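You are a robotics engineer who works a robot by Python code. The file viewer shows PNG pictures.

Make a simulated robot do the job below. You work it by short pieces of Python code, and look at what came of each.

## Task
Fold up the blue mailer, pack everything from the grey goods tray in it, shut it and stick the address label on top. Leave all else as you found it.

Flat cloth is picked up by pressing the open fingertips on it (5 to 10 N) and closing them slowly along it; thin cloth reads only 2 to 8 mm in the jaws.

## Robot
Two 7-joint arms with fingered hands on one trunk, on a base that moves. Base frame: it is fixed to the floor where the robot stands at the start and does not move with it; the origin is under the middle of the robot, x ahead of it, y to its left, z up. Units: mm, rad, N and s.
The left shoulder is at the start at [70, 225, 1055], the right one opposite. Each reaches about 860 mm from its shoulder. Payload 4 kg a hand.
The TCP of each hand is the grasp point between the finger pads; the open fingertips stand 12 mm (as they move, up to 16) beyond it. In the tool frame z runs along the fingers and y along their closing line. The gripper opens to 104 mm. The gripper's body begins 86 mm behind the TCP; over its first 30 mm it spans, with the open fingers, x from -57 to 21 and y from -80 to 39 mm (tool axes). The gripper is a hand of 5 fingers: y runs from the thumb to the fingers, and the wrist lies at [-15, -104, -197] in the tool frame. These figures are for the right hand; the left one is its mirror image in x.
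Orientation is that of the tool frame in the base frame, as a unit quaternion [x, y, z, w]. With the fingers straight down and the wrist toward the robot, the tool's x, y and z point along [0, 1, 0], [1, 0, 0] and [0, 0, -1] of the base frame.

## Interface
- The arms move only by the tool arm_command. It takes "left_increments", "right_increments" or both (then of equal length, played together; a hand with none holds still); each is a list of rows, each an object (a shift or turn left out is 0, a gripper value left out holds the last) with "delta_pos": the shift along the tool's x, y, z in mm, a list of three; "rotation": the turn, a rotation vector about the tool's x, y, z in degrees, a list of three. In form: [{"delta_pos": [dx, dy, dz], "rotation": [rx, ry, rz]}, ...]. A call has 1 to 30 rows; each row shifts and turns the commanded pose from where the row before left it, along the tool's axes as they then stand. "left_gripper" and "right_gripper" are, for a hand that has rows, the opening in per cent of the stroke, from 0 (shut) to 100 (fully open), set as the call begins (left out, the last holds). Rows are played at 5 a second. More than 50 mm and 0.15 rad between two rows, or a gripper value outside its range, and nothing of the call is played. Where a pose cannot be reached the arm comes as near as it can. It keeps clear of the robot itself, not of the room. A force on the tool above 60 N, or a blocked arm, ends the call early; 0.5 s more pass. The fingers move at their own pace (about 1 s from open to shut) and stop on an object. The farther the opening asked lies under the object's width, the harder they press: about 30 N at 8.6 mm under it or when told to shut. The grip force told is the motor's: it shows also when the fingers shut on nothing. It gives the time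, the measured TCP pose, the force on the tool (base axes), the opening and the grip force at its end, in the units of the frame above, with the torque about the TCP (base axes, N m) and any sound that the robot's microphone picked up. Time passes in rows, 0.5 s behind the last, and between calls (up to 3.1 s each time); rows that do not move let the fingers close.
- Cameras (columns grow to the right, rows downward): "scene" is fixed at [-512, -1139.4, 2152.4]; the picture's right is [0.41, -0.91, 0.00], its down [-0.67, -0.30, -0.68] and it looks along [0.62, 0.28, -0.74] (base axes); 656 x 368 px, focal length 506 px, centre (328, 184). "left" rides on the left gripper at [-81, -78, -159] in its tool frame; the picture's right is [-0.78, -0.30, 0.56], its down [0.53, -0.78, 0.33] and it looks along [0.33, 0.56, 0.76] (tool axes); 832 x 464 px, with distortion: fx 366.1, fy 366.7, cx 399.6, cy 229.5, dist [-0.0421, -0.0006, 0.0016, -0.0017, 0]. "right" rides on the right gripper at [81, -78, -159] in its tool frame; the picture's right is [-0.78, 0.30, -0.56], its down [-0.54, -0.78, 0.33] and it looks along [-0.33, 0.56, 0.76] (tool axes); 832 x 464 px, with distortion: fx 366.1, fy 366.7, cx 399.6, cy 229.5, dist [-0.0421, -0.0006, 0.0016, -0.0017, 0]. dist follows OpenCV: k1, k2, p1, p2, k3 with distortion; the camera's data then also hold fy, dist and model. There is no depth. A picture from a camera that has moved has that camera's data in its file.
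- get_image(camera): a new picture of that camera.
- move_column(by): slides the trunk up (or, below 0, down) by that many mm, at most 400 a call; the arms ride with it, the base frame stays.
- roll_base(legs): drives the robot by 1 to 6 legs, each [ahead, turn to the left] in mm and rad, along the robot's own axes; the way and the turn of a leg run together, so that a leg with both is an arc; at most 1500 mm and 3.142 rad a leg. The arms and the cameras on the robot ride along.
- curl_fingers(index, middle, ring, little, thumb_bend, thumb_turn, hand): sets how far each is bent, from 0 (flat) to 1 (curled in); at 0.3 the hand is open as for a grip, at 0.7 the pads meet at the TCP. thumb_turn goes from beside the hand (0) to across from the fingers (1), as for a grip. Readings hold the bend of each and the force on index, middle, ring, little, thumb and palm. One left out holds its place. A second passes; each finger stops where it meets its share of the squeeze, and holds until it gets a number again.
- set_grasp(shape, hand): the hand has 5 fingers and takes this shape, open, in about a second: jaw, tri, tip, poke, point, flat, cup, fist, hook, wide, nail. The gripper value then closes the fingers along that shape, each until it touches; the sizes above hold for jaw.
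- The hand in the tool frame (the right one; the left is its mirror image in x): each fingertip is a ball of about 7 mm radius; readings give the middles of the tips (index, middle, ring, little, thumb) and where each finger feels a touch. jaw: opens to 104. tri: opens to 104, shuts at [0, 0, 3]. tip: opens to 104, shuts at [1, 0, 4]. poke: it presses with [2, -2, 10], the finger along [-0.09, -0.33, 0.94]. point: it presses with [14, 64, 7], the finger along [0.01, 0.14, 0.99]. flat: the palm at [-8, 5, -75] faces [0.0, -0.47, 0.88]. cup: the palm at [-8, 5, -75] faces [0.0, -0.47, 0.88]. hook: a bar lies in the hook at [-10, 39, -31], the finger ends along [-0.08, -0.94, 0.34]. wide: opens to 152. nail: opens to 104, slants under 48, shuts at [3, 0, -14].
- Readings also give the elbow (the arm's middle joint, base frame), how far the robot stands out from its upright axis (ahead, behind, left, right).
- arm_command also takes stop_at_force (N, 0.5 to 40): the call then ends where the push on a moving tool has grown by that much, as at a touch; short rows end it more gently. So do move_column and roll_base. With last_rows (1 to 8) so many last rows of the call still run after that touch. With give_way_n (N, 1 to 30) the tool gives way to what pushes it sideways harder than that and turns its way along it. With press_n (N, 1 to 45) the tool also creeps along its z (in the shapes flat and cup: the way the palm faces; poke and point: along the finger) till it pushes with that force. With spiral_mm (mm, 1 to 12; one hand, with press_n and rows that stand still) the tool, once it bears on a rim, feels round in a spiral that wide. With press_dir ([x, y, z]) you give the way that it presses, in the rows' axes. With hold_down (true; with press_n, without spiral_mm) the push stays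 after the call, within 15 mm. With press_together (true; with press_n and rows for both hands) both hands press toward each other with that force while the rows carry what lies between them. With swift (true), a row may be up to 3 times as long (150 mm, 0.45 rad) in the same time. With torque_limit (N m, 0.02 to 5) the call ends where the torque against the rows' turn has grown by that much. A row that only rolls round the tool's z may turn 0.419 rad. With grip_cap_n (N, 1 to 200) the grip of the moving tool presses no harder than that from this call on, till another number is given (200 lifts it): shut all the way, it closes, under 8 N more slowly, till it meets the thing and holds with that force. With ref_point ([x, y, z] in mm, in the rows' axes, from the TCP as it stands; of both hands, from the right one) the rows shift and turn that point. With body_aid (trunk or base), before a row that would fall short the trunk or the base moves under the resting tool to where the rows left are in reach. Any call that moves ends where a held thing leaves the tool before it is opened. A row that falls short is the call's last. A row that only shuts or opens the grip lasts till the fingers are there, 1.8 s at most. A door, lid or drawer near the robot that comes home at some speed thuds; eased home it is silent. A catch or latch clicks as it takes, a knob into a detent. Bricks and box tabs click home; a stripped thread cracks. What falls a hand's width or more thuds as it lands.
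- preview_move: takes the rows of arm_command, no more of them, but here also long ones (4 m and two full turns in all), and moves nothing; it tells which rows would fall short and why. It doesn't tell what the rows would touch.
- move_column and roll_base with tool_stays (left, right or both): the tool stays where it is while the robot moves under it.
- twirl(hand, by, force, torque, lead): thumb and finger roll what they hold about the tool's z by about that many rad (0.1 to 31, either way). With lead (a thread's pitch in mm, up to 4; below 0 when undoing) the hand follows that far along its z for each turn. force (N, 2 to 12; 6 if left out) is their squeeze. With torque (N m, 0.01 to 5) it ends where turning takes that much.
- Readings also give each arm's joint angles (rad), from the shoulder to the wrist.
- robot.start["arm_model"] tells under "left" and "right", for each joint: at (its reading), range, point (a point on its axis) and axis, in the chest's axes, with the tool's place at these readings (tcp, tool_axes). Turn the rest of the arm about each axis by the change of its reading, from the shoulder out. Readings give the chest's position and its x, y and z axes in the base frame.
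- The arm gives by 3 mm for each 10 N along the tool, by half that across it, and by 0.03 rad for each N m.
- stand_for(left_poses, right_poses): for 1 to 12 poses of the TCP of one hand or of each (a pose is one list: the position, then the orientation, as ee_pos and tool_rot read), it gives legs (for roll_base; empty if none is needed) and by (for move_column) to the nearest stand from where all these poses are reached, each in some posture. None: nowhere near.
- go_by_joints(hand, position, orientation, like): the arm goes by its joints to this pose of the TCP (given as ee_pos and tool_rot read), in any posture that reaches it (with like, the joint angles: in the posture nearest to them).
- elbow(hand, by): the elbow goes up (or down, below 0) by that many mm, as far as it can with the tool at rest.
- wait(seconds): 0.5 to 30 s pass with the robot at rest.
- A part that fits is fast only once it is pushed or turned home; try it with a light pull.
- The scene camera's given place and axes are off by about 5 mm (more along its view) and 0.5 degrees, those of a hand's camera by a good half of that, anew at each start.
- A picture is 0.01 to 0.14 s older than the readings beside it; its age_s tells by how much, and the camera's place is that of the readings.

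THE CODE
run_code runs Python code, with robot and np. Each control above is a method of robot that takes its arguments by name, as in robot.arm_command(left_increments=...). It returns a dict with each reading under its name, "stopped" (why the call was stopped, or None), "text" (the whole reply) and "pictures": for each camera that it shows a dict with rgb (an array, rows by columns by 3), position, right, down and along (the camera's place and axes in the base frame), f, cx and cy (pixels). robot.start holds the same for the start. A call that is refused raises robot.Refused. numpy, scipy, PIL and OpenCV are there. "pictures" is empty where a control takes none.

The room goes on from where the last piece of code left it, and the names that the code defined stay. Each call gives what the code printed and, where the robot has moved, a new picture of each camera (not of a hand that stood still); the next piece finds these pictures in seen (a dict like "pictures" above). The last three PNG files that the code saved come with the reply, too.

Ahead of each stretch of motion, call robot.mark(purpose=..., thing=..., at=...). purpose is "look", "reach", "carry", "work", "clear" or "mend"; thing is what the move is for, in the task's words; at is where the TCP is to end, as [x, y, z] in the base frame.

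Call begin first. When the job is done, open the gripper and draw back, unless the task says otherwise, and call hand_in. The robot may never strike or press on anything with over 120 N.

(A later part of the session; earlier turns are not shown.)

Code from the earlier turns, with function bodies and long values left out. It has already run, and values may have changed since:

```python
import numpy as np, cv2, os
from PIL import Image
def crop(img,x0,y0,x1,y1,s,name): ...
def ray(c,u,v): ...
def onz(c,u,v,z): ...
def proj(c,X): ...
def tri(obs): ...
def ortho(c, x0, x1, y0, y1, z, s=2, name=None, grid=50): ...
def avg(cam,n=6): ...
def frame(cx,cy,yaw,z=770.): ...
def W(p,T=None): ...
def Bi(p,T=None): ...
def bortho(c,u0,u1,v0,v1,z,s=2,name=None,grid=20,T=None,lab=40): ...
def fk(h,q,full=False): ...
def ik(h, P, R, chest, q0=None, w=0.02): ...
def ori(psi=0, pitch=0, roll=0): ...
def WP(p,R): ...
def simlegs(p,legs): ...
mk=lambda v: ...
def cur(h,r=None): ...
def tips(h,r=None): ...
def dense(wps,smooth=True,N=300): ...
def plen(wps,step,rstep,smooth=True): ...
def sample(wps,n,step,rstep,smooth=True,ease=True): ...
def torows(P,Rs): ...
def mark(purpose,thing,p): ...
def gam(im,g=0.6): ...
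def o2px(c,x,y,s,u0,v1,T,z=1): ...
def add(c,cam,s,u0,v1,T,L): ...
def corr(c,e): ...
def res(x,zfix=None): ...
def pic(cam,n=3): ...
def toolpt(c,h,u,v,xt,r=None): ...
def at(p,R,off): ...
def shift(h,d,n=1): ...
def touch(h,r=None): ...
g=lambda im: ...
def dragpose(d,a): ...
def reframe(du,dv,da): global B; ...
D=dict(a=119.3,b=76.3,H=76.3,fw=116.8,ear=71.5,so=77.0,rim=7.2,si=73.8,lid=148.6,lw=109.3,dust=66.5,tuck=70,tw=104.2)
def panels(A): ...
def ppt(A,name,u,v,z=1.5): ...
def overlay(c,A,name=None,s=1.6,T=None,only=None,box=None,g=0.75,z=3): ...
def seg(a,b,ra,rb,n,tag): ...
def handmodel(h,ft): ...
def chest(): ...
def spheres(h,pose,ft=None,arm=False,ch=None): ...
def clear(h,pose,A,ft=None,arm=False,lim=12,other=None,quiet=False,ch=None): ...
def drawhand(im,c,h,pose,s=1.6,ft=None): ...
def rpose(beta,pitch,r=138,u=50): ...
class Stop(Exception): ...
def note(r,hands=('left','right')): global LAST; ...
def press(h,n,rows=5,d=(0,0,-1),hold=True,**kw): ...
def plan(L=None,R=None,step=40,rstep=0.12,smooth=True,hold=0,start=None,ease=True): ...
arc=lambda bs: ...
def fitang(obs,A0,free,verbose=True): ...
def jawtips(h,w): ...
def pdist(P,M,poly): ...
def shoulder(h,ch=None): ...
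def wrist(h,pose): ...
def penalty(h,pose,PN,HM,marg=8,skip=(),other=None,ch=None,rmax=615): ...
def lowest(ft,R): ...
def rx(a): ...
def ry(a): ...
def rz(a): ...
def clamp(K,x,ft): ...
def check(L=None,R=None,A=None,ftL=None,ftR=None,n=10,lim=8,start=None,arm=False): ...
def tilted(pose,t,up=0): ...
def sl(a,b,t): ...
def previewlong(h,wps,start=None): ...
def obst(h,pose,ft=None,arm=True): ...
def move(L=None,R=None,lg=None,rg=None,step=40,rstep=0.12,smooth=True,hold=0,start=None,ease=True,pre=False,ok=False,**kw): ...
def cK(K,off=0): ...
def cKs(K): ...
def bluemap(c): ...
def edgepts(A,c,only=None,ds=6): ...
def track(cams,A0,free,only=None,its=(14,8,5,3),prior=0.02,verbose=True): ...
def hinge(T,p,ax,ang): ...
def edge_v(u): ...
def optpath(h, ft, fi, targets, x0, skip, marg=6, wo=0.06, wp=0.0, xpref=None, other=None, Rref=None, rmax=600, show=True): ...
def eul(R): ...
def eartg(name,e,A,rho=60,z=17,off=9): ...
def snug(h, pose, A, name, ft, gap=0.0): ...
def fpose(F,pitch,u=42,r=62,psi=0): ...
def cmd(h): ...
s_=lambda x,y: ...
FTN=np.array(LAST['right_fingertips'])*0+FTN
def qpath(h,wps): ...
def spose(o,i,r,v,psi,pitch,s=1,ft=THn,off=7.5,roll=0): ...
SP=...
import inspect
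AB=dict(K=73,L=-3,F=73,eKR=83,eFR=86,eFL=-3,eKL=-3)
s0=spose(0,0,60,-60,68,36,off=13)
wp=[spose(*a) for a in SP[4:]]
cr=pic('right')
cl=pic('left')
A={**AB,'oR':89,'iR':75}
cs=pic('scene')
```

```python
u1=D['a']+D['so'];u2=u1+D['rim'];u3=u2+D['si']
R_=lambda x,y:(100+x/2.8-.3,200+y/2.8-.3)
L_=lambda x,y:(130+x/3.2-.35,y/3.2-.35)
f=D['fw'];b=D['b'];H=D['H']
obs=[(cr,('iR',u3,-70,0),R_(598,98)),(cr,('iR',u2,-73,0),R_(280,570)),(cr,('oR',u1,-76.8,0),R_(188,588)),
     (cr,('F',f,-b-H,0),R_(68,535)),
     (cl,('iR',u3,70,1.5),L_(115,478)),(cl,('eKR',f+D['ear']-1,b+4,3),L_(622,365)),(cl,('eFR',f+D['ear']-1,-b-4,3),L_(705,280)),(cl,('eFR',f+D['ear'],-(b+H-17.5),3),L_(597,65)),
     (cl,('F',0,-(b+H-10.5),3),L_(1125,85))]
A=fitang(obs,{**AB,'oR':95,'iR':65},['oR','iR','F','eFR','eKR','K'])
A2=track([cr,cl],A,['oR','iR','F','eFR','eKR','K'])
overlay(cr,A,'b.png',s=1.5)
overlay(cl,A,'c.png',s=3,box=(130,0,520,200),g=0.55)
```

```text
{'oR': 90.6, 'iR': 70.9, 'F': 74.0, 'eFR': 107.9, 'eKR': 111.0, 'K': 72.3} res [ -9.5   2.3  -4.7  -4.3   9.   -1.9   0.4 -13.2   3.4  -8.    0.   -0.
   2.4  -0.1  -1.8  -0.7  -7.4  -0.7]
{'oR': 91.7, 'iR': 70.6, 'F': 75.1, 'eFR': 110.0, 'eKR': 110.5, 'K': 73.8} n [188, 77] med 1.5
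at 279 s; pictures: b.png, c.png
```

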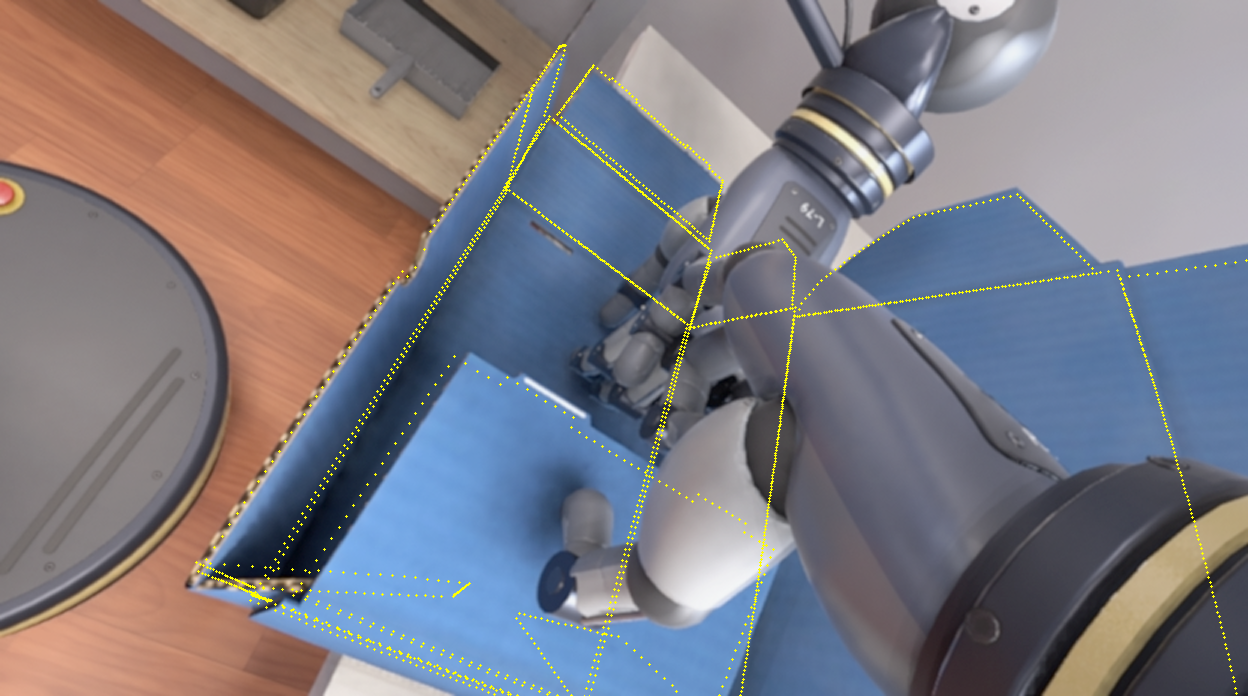

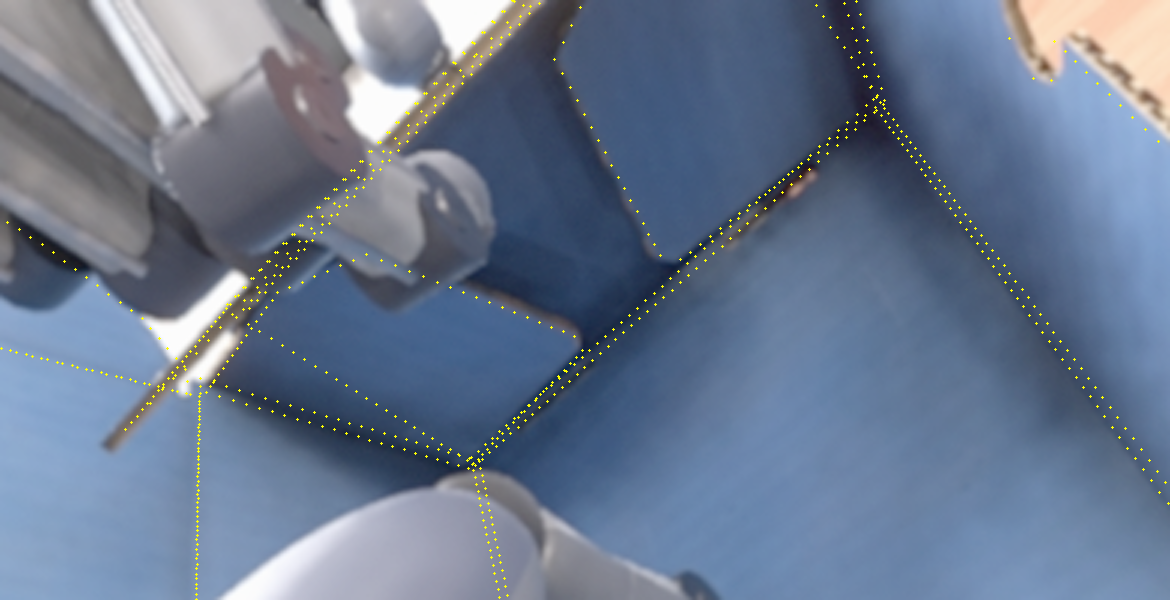

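```python
rel=[spose(86,55,58,-15,90,4),spose(68,42,62,-15,90,10),spose(53,34,74,-15,90,16,off=10),(np.array([205,-15,168.]),ori(90,20)),(np.array([248,-15,160.]),ori(90,24))]
AB.update(eKR=90,eFR=90,F=74)
def Af(t): return {**AB,'oR':np.interp(t,[0,.2,.4,.55],[90,82,64,50]),'iR':np.interp(t,[0,.2,.4,.55],[70,52,41,34])}
check(R=rel,A=Af,ftR=FTN,n=12,lim=10)
move(R=rel,pre=True)
print(FTN)
```

```text
1 right [ 44. -13. 108.] Ttip/iR:-2 T/iR:8
2 right [ 58. -13. 119.] Ttip/iR:0
3 right [ 76. -13. 126.] Ttip/iR:0
4 right [ 96. -13. 131.] Ttip/iR:-1
5 right [118. -13. 134.] Ttip/iR:-1
6 right [141. -13. 136.] Ttip/iR:-2
7 right [162. -13. 141.] Ttip/iR:7
6 rows: ['every row is in reach']
[[  0.8  26.6 -14.1]
 [ -9.   -3.9 -46.7]
 [-25.3  -7.2 -55.4]
 [-35.6  -7.4 -61.8]
 [  2.3 -28.7 -14.1]]
at 279 s; pictures: scene
```

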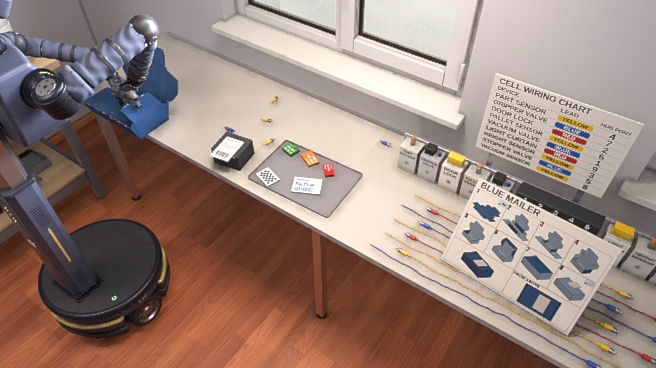

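```python
mark('reach','right inner wall of the mailer',rel[-1][0])
r=move(R=rel,rg=40,step=32)
r=note(robot.set_grasp(shape='jaw',hand='right'))
cr=pic('right');cl=pic('left')
A=track([cr,cl],{**AB,'oR':50,'iR':30},['oR','iR','F','eFR','eKR','K'])
overlay(cr,A,'b.png',s=1.5)
overlay(cl,A,'c.png',s=1.5)
```

```text
t 281.0 stopped: None
   left box [-64.   12.7  15.5] F [ 0.7 -0.5 21.3] w 22.1 ff [10.7, 0.1, 0.0, 0.0, 9.9, 0.0]
   right box [249.6 -12.8 163.5] F [-0.4 -0.6 -0.9] w 41.8 ff [0.1, 0.1, 0.1, 0.1, 0.0, 0.0]
t 281.9 stopped: None
   left box [-64.4  12.7  15.3] F [ 0.2  0.  20.4] w 23.1 ff [8.1, 0.0, 0.0, 0.1, 11.9, 0.1]
   right box [247.7 -13.2 162.9] F [ 0.1 -0.7 -1.2] w 99.6 ff [0.0, 0.0, 0.0, 0.0, 0.1, 0.0]
{'oR': 41.2, 'iR': 38.7, 'F': 74.6, 'eFR': 87.4, 'eKR': 83.9, 'K': 74.2} n [367, 85] med 0.89
at 282 s; pictures: scene, right, b.png, c.png
```

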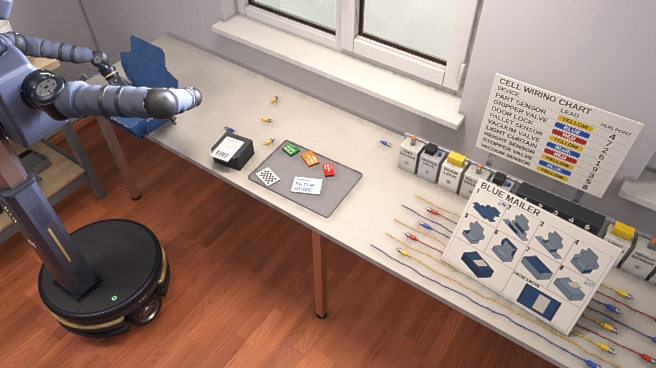

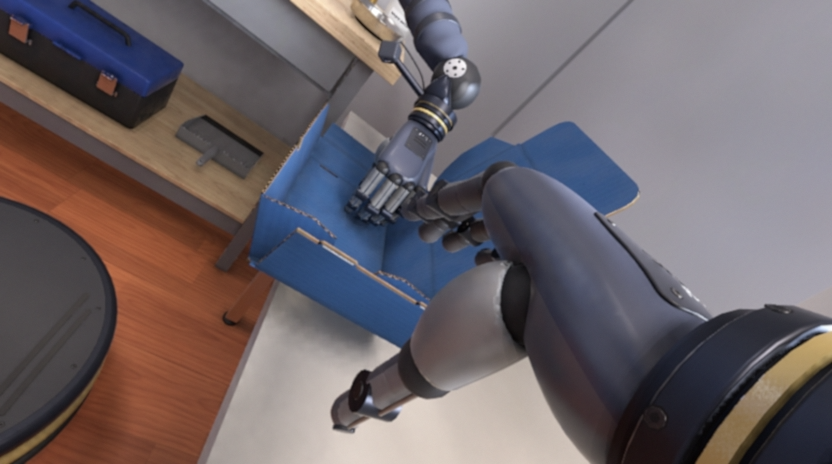

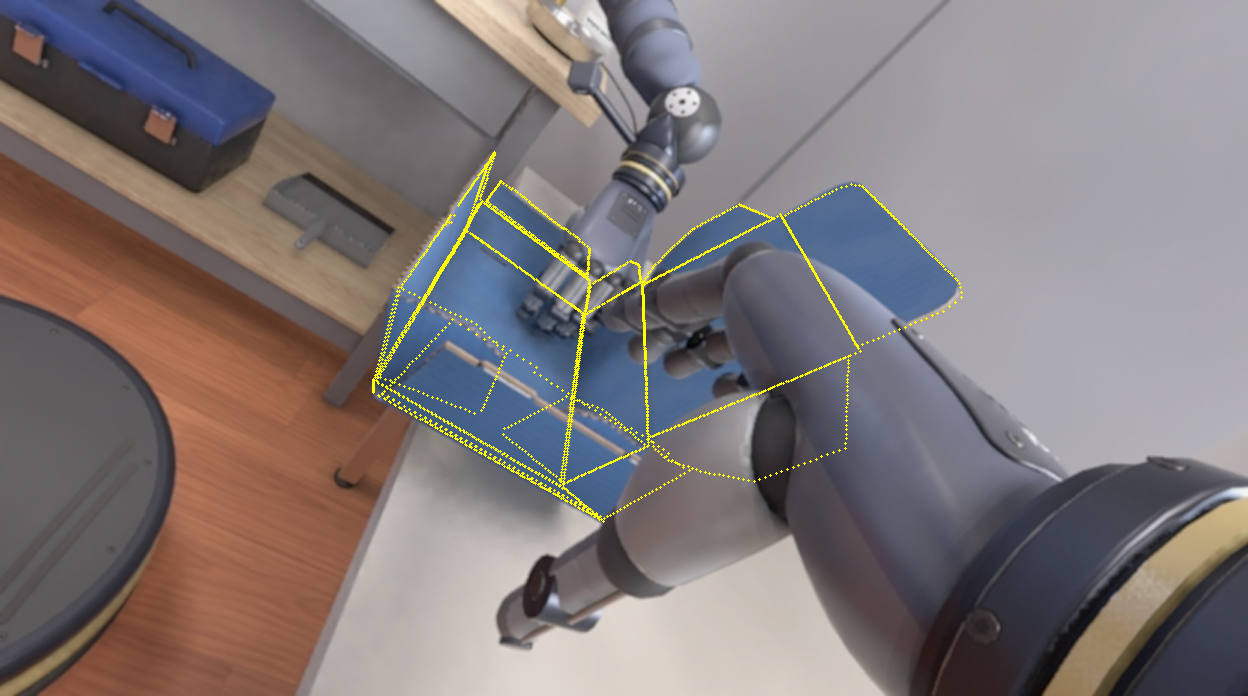

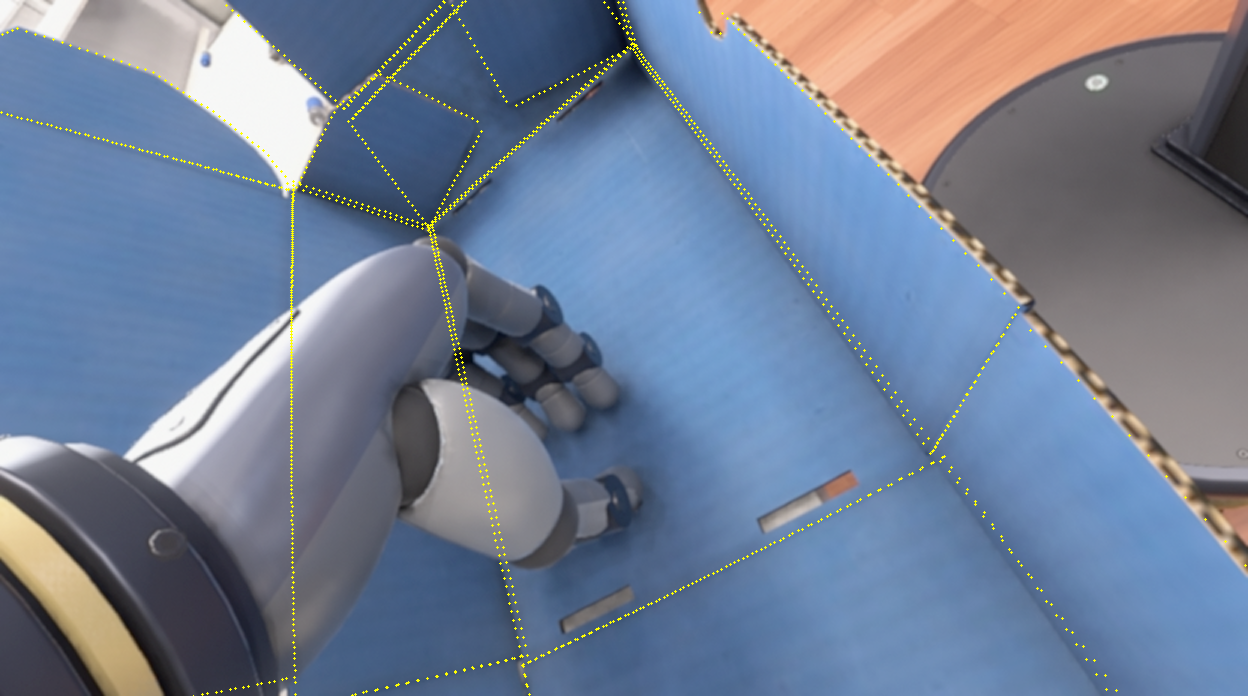

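```python
obs=[(cr,('iR',u3,-70,1.5),(446/1.5,343/1.5)),(cr,('oR',u1,-76.8,0),(374/1.5,395/1.5)),(cl,('iR',u2,73,1.5),(333/1.5,103/1.5))]
A=fitang(obs,{**A,'oR':48,'iR':26},['oR','iR'])
print(ppt(A,'iR',u3,0),ppt(A,'oR',u1,0))
AB.update(F=74.5,K=74,eFR=87,eKR=84)
def jp(o,i,r,pitch,w,v=-15,s=1,off=7.5,psi=90):
    # middle finger on the inner wall at r
    n='R' if s>0 else 'L';h='right' if s>0 else 'left';A={'o'+n:o,'i'+n:i}
    t=jawtips(h,w)[1]*[0,1,1]
    return at(ppt(A,'i'+n,s*(u2+r),v,-off),ori(psi*s,pitch),t)
w=56
JP=[(48,26,62,30,w,14),(55,28,58,31,w,7.5),(72,35,54,33,w,7.5),(86,55,50,36,w,7.5),(90,85,44,36,w,7.5),(90,105,52,24,w,7.5),(90,122,60,11,w,7.5),(90,134,62,2,w,7.5)]
for o,i,r_,p,w_,off in JP:
    ps=jp(o,i,r_,p,w_,off=off);T=ps[0]+jawtips('right',w_)@ps[1].T
    print(o,i,'thumb',T[4].round(),'mid',T[1].round(),end=' ');clear('right',ps,{**AB,'oR':o,'iR':i},jawtips('right',w_),lim=9,other=spheres('left',cur('left'),None))
wp=[jp(o,i,r_,p,w_,off=off) for o,i,r_,p,w_,off in JP]
move(R=wp,pre=True)
```

```text
{'oR': 44.3, 'iR': 23.6} res [-3.3 -2.  -0.1 -3.6  4.8  2.1]
[205.91149731   0.         129.44474567] [174.19881591   0.          55.1926848 ]
48 26 thumb [268. -15.  86.] mid [206.  -4. 120.] right [238. -15. 106.] M/iR:1 I/iR:3 R/iR:4 Mtip/iR:7 Rtip/iR:7 Itip/iR:7
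55 28 thumb [243. -15.  92.] mid [182.  -4. 128.] right [214. -15. 113.] M/iR:-4 I/iR:-1 R/iR:-0 Mtip/iR:0 Itip/iR:1 Rtip/iR:1 Ltip/iR:6 L/iR:9
72 35 thumb [196. -15.  98.] mid [136.  -4. 136.] right [167. -15. 120.] Mtip/iR:1 Itip/iR:1 M/iR:2 Rtip/iR:3 I/iR:4 R/iR:6
86 55 thumb [147. -15.  82.] mid [ 88.  -4. 123.] right [119. -15. 106.] Mtip/iR:1 Itip/iR:1 Rtip/iR:5 M/iR:8 I/iR:8
90 85 thumb [130. -15.  55.] mid [71. -4. 96.] right [102. -15.  79.] Ttip/eFR:0 Mtip/iR:0 Itip/iR:1 Ttip/oR:2 Rtip/iR:5
90 105 thumb [126. -15.  50.] mid [61. -4. 78.] right [ 95. -15.  67.] Ttip/eFR:-3 Ttip/oR:-2 Mtip/iR:0 Itip/iR:1 Rtip/iR:4 T/eFR:5 T/oR:6
90 122 thumb [127. -15.  45.] mid [58. -4. 57.] right [ 93. -15.  55.] Ttip/eFR:-2 Ttip/oR:-1 Mtip/iR:1 Itip/iR:1 Rtip/iR:4 T/eFR:5 T/oR:6
90 134 thumb [133. -15.  43.] mid [62. -4. 44.] right [ 97. -15.  47.] Mtip/iR:0 Itip/iR:1 Ttip/eFR:4 Rtip/iR:4 Ttip/oR:5 I/iR:9 T/eFR:9
11 rows: ['every row is in reach']
at 282 s; pictures: scene
```

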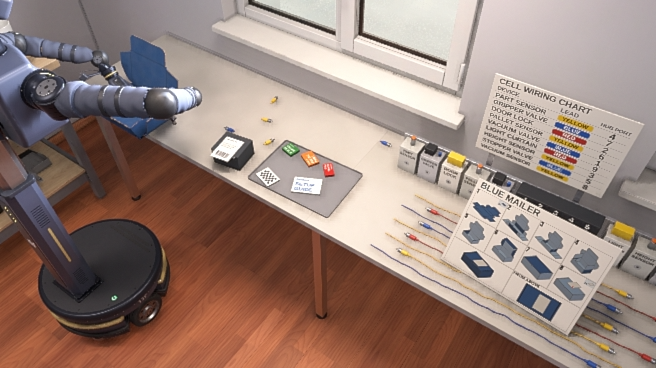

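```python
w=58
JP=[(44,24,60,27,w,17),(52,26,58,29,w,7.5),(72,35,54,32,w,7.5),(86,55,50,35,w,7.5),(90,85,46,35,w,7.5),(90,105,51,24,w,7.5),(90,122,60,11,w,7.5),(90,135,63,2,w,7.5)]
wp=[jp(o,i,r_,p,w_,off=off) for o,i,r_,p,w_,off in JP]
wp=[(np.array([256,-15,132.]),ori(90,25))]+wp
for ps in wp: print((ps[0]+jawtips('right',w)@ps[1].T)[[1,4]].round().tolist())
mark('work','right inner wall of the mailer',wp[-1][0])
r=move(R=wp,rg=56,step=20,rstep=0.09);touch('right');print(tips('right').round(1))
cr=pic('right');cl=pic('left')
A={**AB,'oR':90,'iR':135}
overlay(cr,A,'b.png',s=1.5)
overlay(cl,A,'c.png',s=3,box=(130,0,520,200),g=0.55)
```

```text
[[222.0, -4.0, 143.0], [288.0, -15.0, 114.0]]
[[218.0, -4.0, 109.0], [284.0, -15.0, 77.0]]
[[190.0, -4.0, 123.0], [255.0, -15.0, 89.0]]
[[136.0, -4.0, 136.0], [198.0, -15.0, 98.0]]
[[88.0, -4.0, 123.0], [149.0, -15.0, 82.0]]
[[69.0, -4.0, 96.0], [130.0, -15.0, 55.0]]
[[62.0, -4.0, 78.0], [129.0, -15.0, 49.0]]
[[58.0, -4.0, 57.0], [129.0, -15.0, 45.0]]
[[62.0, -4.0, 43.0], [135.0, -15.0, 41.0]]
t 286.0 stopped: stopped in row 19 (right hand): the force on the tool passed its limit at 63 N (the readings are from after the stop); the commanded pose is now the measured one
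   left box [-64.4  17.1  14.6] F [-1.6 -1.   5.6] w 21.1 ff [2.0, 0.1, 0.0, 0.0, 4.3, 0.1]
   right box [ 91.1 -10.3  84.2] F [ 3.6 -0.2 11.4] w 57.4 ff [0.1, 10.9, 0.0, 0.1, 0.0, 0.0]
   > stops so far: 1, the hardest at 63 N
Traceback (most recent call last):
  File "code85", line 7, in <module>
    r=move(R=wp,rg=56,step=20,rstep=0.09);touch('right');print(tips('right').round(1))
  File "code53", line 15, in move
    raise Stop(r['stopped'] or 'out of reach')
Stop: stopped in row 19 (right hand): the force on the tool passed its limit at 63 N (the readings are from after the stop); the commanded pose is now the measured one
at 286 s; hardest force stop 63 N; pictures: scene, right
```

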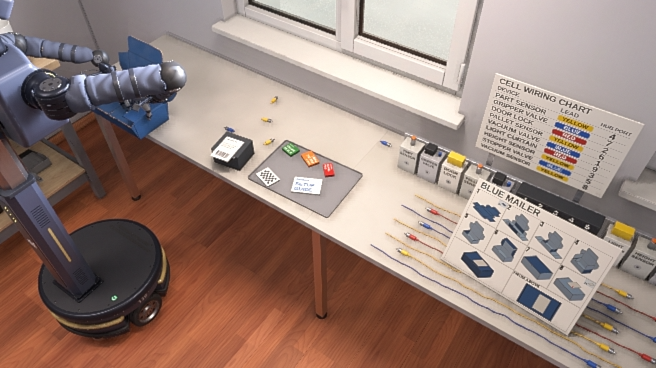

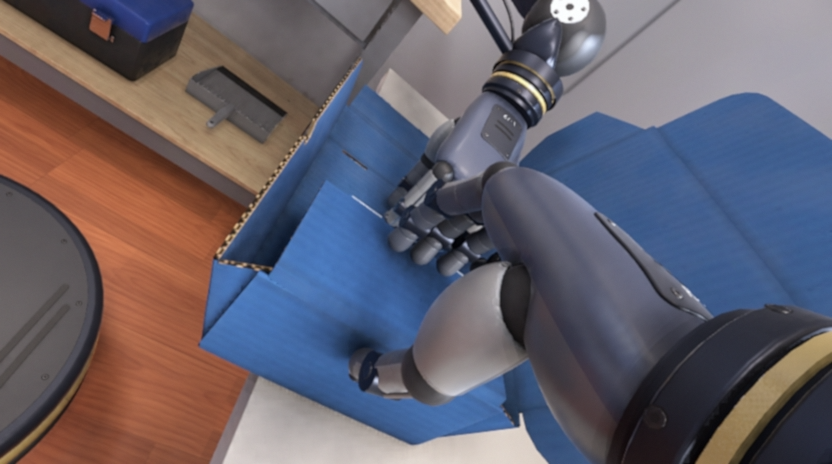

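```python
touch('right');print(tips('right').round(1),eul(cur('right')[1]));print(tips('left').round(1))
cr=pic('right');cl=pic('left')
A={**AB,'oR':95,'iR':70,'eFR':110,'eKR':110}
A=track([cr,cl],A,['oR','iR','F','eFR','eKR','K','du','dv','da'])
overlay(cr,A,'b.png',s=1.5)
overlay(cl,A,'c.png',s=1.5)
Image.fromarray(cv2.resize(gam(cl['rgb'],0.55)[0:200,130:520],None,fx=3.2,fy=3.2,interpolation=cv2.INTER_CUBIC)).save('a.png')
```

```text
M at [50.7 -3.3 81.1] off [-1.6 -3.6 -7.4]
[[ 56.2 -15.8  89.1]
 [ 52.3   0.4  88.5]
 [ 55.8  17.2  94.5]
 [ 56.4  31.6 106.5]
 [125.6 -10.2  71.3]] [91. 15. -1.]
[[-43.8   9.4   9.8]
 [-44.6  26.7  10.6]
 [-44.9  44.   13.5]
 [-43.1  59.4  27. ]
 [-83.9  14.   10.6]]
{'oR': 98.8, 'iR': 64.8, 'F': 75.8, 'eFR': 115.1, 'eKR': 109.4, 'K': 77.9, 'du': 3.5, 'dv': 2.2, 'da': 0.4} n [280, 104] med 0.93
at 286 s; pictures: b.png, c.png, a.png
```

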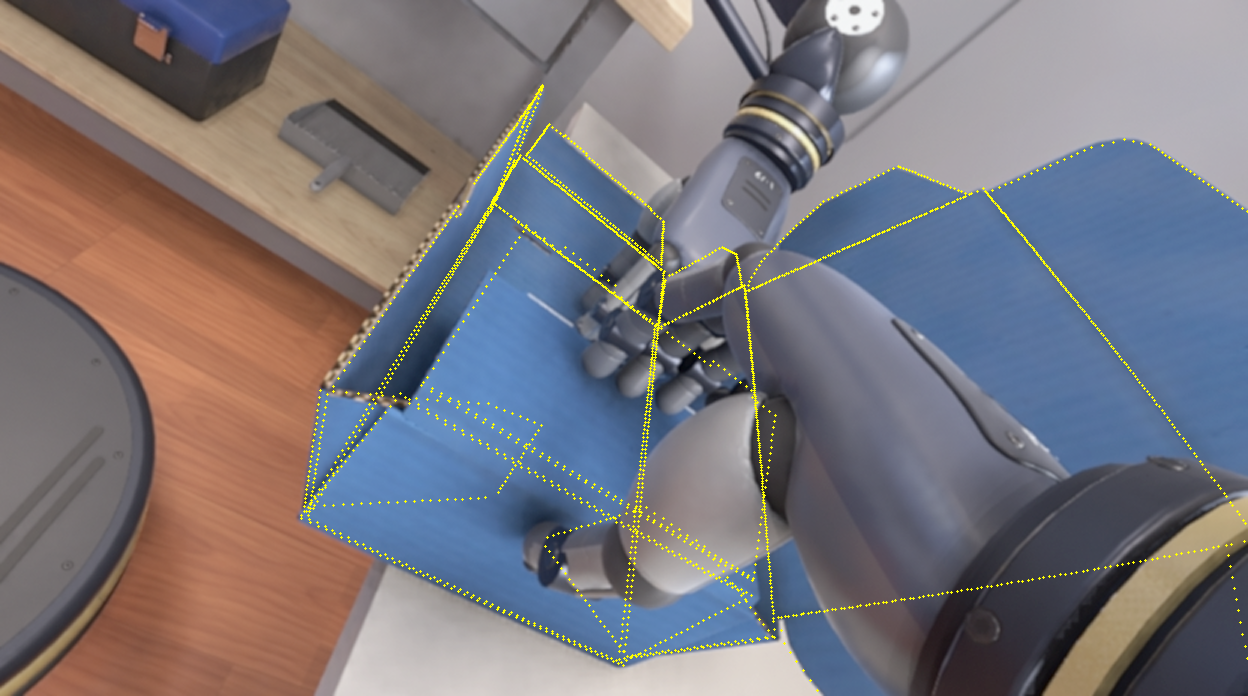

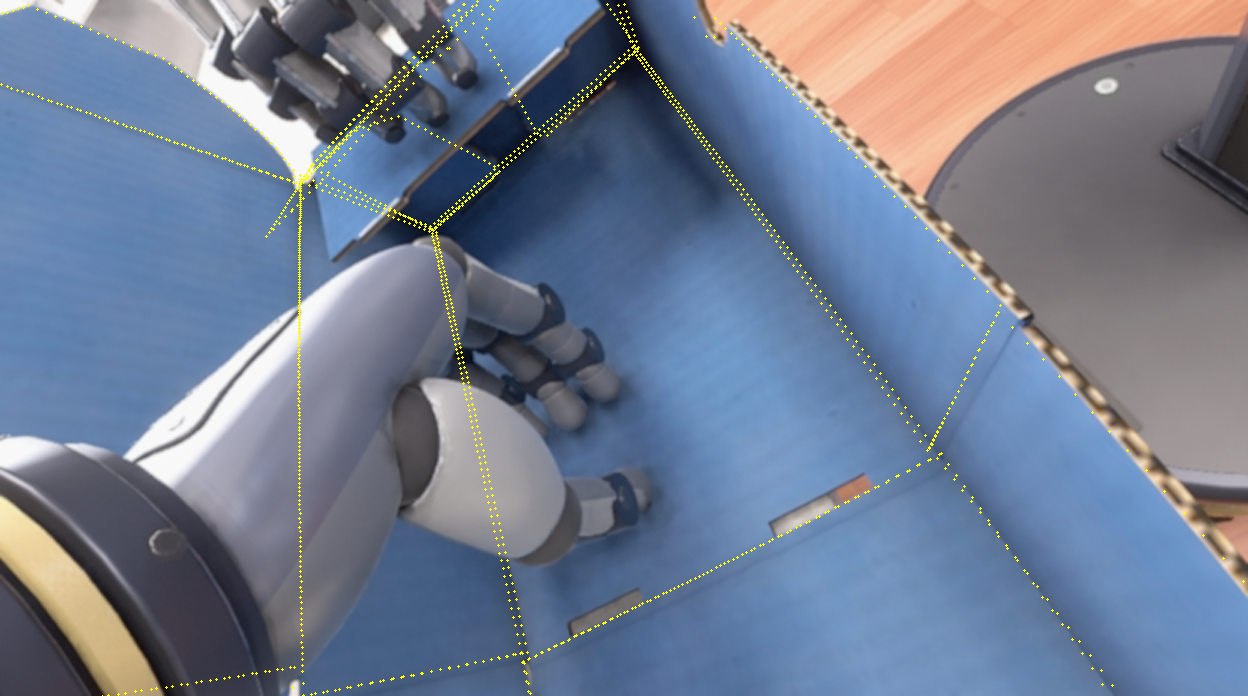

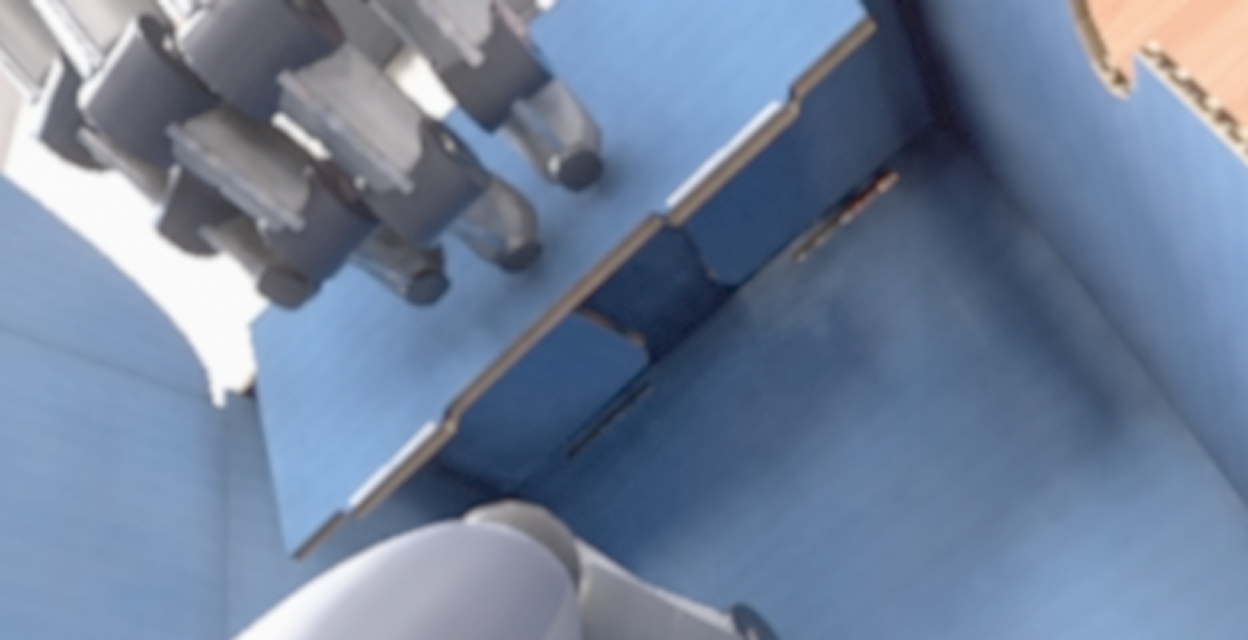

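```python
A1=track([cr,cl],{**AB,'oR':97,'iR':85,'eFR':110,'eKR':110,'K':77},['F','K','du','dv','da'],only=['base','F','K','L','T','dL','dR','eFL','oL','iL'])
obs=[(cr,('iR',u3,-70,0),(327,181)),(cr,('iR',u2,-73,0),(272,274)),(cr,('oR',u1,-76.8,0),(256,276)),(cr,('oR',119.3,-76.8,0),(199,347)),(cr,('oR',119.3,76.8,0),(414,444)),
     (cr,('F',f,-b-H,0),(213,260)),
     (cl,('iR',u3,70,1.5),L_(297,555)),(cl,('iR',u3,-70,1.5),L_(870,25)),(cl,('iR',u2,73,0),L_(250,325)),(cl,('eKR',f+D['ear']-1,b+4,3),L_(650,352)),(cl,('eFR',f+D['ear']-1,-b-4,3),L_(722,288)),
     (cl,('F',0,-(b+H-10.5),3),L_(1128,95)),(cl,('F',-f,-b-H,3),(1030/1.5,322/1.5))]
A=fitang(obs,A1,['oR','iR','F','eFR','eKR','du','dv','da'])
overlay(cr,A,'b.png',s=3,box=(170,100,560,464))
overlay(cl,A,'c.png',s=1.5)
print(ppt(A,'oR',u1,0),ppt(A,'iR',u2,0),ppt(A,'iR',u3,0),ppt(A,'eFR',f+48.5,-(b+H-5.5)),ppt(A,'eKR',f+48.5,(b+H-5.5)))
```

```text
{'F': 75.6, 'K': 78.0, 'du': 4.1, 'dv': 2.5, 'da': 0.5} n [217, 80] med 0.97
{'oR': 89.9, 'iR': 96.7, 'F': 75.0, 'eFR': 108.8, 'eKR': 104.9, 'du': -0.2, 'dv': 1.8, 'da': 0.5} res [-3.6  2.2  4.5 -7.4  0.1  4.5  1.9 -5.2  0.2 -4.2 -0.9 -7.7 -0.2 -0.5
 -3.6 -0.9 -3.5 -1.3  0.3 -0.   0.2 -0.3 -5.7 -3.7 -2.6 -3.7]
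[118.92985447   2.83963049  78.20040632] [113.89291385   2.79567378  82.69621889] [40.58479521  2.15592352 74.21385718] [101.12183067 -47.68741061  81.44555254] [103.44030453  47.95674566  80.18147476]
at 286 s; pictures: b.png, c.png
```

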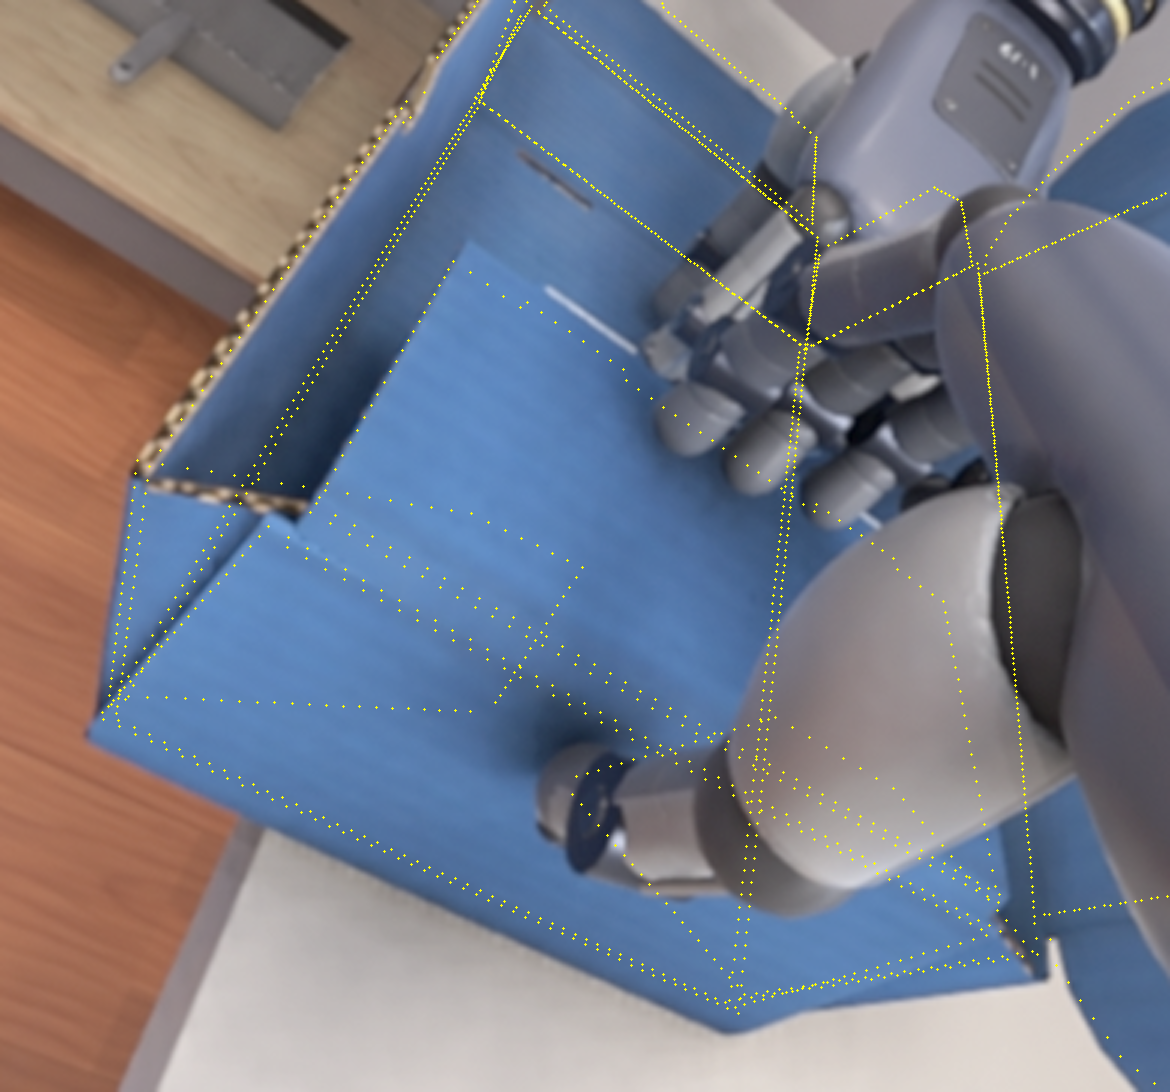

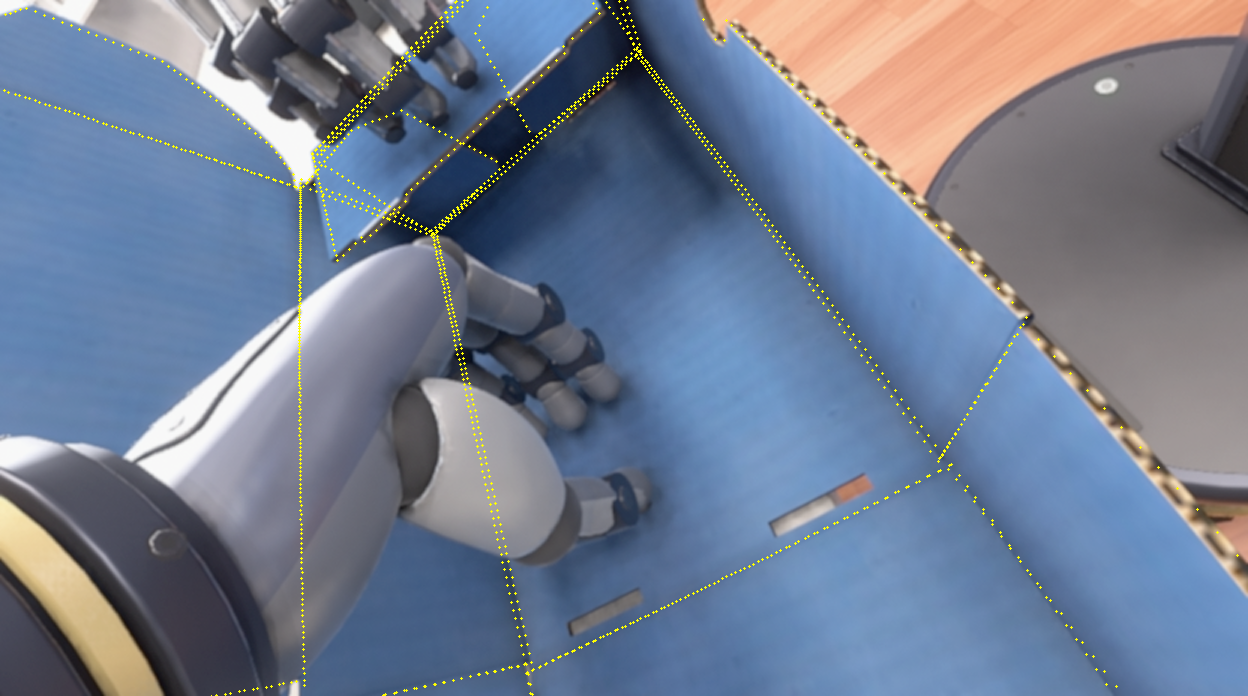

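```python
r=note(robot.wait(seconds=1.0));touch('right');touch('left')
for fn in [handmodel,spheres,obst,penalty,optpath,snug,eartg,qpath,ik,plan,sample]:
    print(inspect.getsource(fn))
print(r['text'])
```

```text
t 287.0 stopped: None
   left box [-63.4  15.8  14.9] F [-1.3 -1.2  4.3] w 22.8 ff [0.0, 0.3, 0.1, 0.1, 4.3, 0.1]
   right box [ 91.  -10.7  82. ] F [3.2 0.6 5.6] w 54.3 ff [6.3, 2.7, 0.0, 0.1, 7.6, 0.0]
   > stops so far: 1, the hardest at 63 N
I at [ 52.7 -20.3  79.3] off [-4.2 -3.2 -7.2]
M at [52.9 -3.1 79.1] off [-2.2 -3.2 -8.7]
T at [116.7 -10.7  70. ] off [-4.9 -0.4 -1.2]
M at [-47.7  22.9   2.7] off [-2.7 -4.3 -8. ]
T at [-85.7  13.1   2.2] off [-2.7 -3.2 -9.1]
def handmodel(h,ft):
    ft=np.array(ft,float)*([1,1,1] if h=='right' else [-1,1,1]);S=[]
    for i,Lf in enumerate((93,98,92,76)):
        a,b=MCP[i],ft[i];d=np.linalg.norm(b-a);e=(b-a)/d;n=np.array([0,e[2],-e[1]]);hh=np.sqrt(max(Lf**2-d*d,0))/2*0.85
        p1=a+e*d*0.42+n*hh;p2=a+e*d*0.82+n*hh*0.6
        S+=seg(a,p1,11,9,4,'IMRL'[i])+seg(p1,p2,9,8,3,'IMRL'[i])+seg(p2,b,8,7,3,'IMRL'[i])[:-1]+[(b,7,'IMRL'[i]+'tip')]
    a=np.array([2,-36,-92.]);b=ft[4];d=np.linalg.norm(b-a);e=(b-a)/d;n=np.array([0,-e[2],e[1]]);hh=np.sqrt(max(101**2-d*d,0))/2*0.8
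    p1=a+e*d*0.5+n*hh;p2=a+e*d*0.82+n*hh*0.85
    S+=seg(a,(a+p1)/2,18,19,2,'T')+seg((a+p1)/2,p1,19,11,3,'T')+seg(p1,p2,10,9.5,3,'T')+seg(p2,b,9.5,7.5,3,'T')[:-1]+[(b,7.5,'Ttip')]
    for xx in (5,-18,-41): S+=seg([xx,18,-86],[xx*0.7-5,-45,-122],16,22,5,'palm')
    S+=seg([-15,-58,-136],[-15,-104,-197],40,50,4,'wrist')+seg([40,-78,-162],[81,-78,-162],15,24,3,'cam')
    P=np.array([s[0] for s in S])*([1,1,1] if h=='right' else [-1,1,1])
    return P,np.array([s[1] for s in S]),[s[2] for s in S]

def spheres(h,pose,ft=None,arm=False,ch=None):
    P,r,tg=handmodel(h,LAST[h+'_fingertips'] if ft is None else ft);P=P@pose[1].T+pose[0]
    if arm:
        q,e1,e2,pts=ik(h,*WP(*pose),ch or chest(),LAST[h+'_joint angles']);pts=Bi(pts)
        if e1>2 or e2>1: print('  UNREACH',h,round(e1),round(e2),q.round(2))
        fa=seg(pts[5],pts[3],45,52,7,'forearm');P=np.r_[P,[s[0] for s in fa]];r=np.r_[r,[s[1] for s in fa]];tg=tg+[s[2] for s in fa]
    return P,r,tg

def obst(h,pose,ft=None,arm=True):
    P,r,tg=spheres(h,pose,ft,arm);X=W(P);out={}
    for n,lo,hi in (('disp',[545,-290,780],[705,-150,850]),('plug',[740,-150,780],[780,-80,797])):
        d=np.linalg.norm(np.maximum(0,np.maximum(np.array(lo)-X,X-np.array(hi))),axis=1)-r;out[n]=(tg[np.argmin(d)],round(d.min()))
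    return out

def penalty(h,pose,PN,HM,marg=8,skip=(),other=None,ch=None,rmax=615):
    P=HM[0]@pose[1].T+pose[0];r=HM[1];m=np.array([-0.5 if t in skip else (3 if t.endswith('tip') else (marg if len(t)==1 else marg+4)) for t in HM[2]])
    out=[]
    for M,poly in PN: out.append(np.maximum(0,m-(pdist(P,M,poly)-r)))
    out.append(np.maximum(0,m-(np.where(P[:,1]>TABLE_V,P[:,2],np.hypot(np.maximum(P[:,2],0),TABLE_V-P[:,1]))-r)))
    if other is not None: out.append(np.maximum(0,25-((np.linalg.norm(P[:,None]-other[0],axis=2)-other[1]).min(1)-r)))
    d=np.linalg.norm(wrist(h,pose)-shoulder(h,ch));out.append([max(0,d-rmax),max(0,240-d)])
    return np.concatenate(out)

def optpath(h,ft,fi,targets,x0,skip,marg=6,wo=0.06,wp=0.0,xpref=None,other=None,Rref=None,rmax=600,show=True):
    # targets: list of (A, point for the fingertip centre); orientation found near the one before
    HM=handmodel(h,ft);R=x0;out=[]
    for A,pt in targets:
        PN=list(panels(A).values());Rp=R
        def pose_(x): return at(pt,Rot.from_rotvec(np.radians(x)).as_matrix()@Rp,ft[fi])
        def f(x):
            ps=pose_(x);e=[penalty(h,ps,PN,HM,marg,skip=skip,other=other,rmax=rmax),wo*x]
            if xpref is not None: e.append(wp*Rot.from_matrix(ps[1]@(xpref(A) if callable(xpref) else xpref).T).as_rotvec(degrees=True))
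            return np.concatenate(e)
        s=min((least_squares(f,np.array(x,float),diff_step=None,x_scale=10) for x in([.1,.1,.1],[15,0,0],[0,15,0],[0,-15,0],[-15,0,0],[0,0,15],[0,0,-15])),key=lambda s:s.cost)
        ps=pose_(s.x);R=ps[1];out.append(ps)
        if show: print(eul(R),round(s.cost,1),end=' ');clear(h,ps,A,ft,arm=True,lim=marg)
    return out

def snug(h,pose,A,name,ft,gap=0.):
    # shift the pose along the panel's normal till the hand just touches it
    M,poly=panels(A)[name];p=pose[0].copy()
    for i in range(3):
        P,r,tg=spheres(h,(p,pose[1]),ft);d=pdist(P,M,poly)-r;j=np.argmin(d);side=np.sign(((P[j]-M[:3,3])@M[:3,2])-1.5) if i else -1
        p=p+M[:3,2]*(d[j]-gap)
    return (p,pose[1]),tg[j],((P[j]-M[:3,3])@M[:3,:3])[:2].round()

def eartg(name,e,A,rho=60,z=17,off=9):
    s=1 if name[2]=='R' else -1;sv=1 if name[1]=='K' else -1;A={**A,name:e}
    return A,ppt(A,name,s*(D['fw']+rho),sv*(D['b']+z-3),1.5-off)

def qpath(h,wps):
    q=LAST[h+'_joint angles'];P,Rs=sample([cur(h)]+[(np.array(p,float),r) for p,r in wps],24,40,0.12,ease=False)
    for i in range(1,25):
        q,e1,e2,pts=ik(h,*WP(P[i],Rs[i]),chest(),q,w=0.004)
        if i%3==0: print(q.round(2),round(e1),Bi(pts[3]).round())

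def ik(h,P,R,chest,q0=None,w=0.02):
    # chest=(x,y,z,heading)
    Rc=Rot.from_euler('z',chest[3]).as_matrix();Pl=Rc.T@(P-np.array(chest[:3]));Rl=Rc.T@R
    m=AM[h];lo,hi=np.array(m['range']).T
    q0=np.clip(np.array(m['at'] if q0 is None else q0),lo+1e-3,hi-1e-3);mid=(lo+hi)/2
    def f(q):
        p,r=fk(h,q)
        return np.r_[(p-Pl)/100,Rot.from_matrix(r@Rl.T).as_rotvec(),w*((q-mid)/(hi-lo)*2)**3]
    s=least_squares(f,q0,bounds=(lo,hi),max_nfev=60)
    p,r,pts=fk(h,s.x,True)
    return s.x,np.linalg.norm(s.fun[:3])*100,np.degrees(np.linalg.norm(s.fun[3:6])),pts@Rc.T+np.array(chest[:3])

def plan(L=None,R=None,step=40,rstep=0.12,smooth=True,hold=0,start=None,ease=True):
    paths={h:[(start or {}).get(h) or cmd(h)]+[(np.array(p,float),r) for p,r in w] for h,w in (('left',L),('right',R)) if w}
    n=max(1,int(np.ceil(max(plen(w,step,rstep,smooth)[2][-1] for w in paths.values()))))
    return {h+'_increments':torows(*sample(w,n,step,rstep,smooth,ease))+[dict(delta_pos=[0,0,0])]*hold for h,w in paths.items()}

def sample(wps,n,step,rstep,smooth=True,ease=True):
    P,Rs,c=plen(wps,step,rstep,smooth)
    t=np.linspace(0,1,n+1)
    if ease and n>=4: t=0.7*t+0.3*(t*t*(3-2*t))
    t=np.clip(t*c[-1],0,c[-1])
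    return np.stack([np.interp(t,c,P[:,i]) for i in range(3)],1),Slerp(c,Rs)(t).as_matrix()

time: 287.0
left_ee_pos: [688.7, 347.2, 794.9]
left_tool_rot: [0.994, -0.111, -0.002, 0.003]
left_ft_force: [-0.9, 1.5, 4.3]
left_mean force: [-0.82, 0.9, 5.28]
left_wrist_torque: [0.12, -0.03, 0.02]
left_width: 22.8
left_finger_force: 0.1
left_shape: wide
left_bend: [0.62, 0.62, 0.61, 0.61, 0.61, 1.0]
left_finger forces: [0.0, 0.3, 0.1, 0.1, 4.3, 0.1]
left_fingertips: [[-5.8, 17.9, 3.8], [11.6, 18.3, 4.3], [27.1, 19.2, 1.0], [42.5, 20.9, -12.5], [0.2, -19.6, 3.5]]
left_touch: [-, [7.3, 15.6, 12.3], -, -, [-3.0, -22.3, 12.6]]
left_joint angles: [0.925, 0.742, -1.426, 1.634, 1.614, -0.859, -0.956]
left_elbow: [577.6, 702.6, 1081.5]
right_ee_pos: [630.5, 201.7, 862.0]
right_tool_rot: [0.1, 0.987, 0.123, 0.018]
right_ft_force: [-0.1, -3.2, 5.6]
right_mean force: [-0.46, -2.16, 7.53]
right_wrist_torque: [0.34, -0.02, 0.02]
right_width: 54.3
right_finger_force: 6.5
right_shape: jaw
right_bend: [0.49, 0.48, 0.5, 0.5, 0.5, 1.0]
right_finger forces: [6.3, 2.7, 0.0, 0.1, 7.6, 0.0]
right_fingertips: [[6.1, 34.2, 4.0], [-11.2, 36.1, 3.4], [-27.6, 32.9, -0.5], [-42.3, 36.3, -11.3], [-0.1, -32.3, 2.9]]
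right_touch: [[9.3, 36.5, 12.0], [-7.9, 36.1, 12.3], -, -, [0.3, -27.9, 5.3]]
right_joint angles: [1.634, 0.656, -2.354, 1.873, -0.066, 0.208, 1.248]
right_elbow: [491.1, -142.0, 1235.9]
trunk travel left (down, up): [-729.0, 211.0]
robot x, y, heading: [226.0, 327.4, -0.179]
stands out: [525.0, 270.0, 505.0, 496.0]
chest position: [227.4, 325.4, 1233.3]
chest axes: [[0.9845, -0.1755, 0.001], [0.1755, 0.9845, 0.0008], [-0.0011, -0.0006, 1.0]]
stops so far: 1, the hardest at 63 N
at 287 s; pictures: scene, right
```

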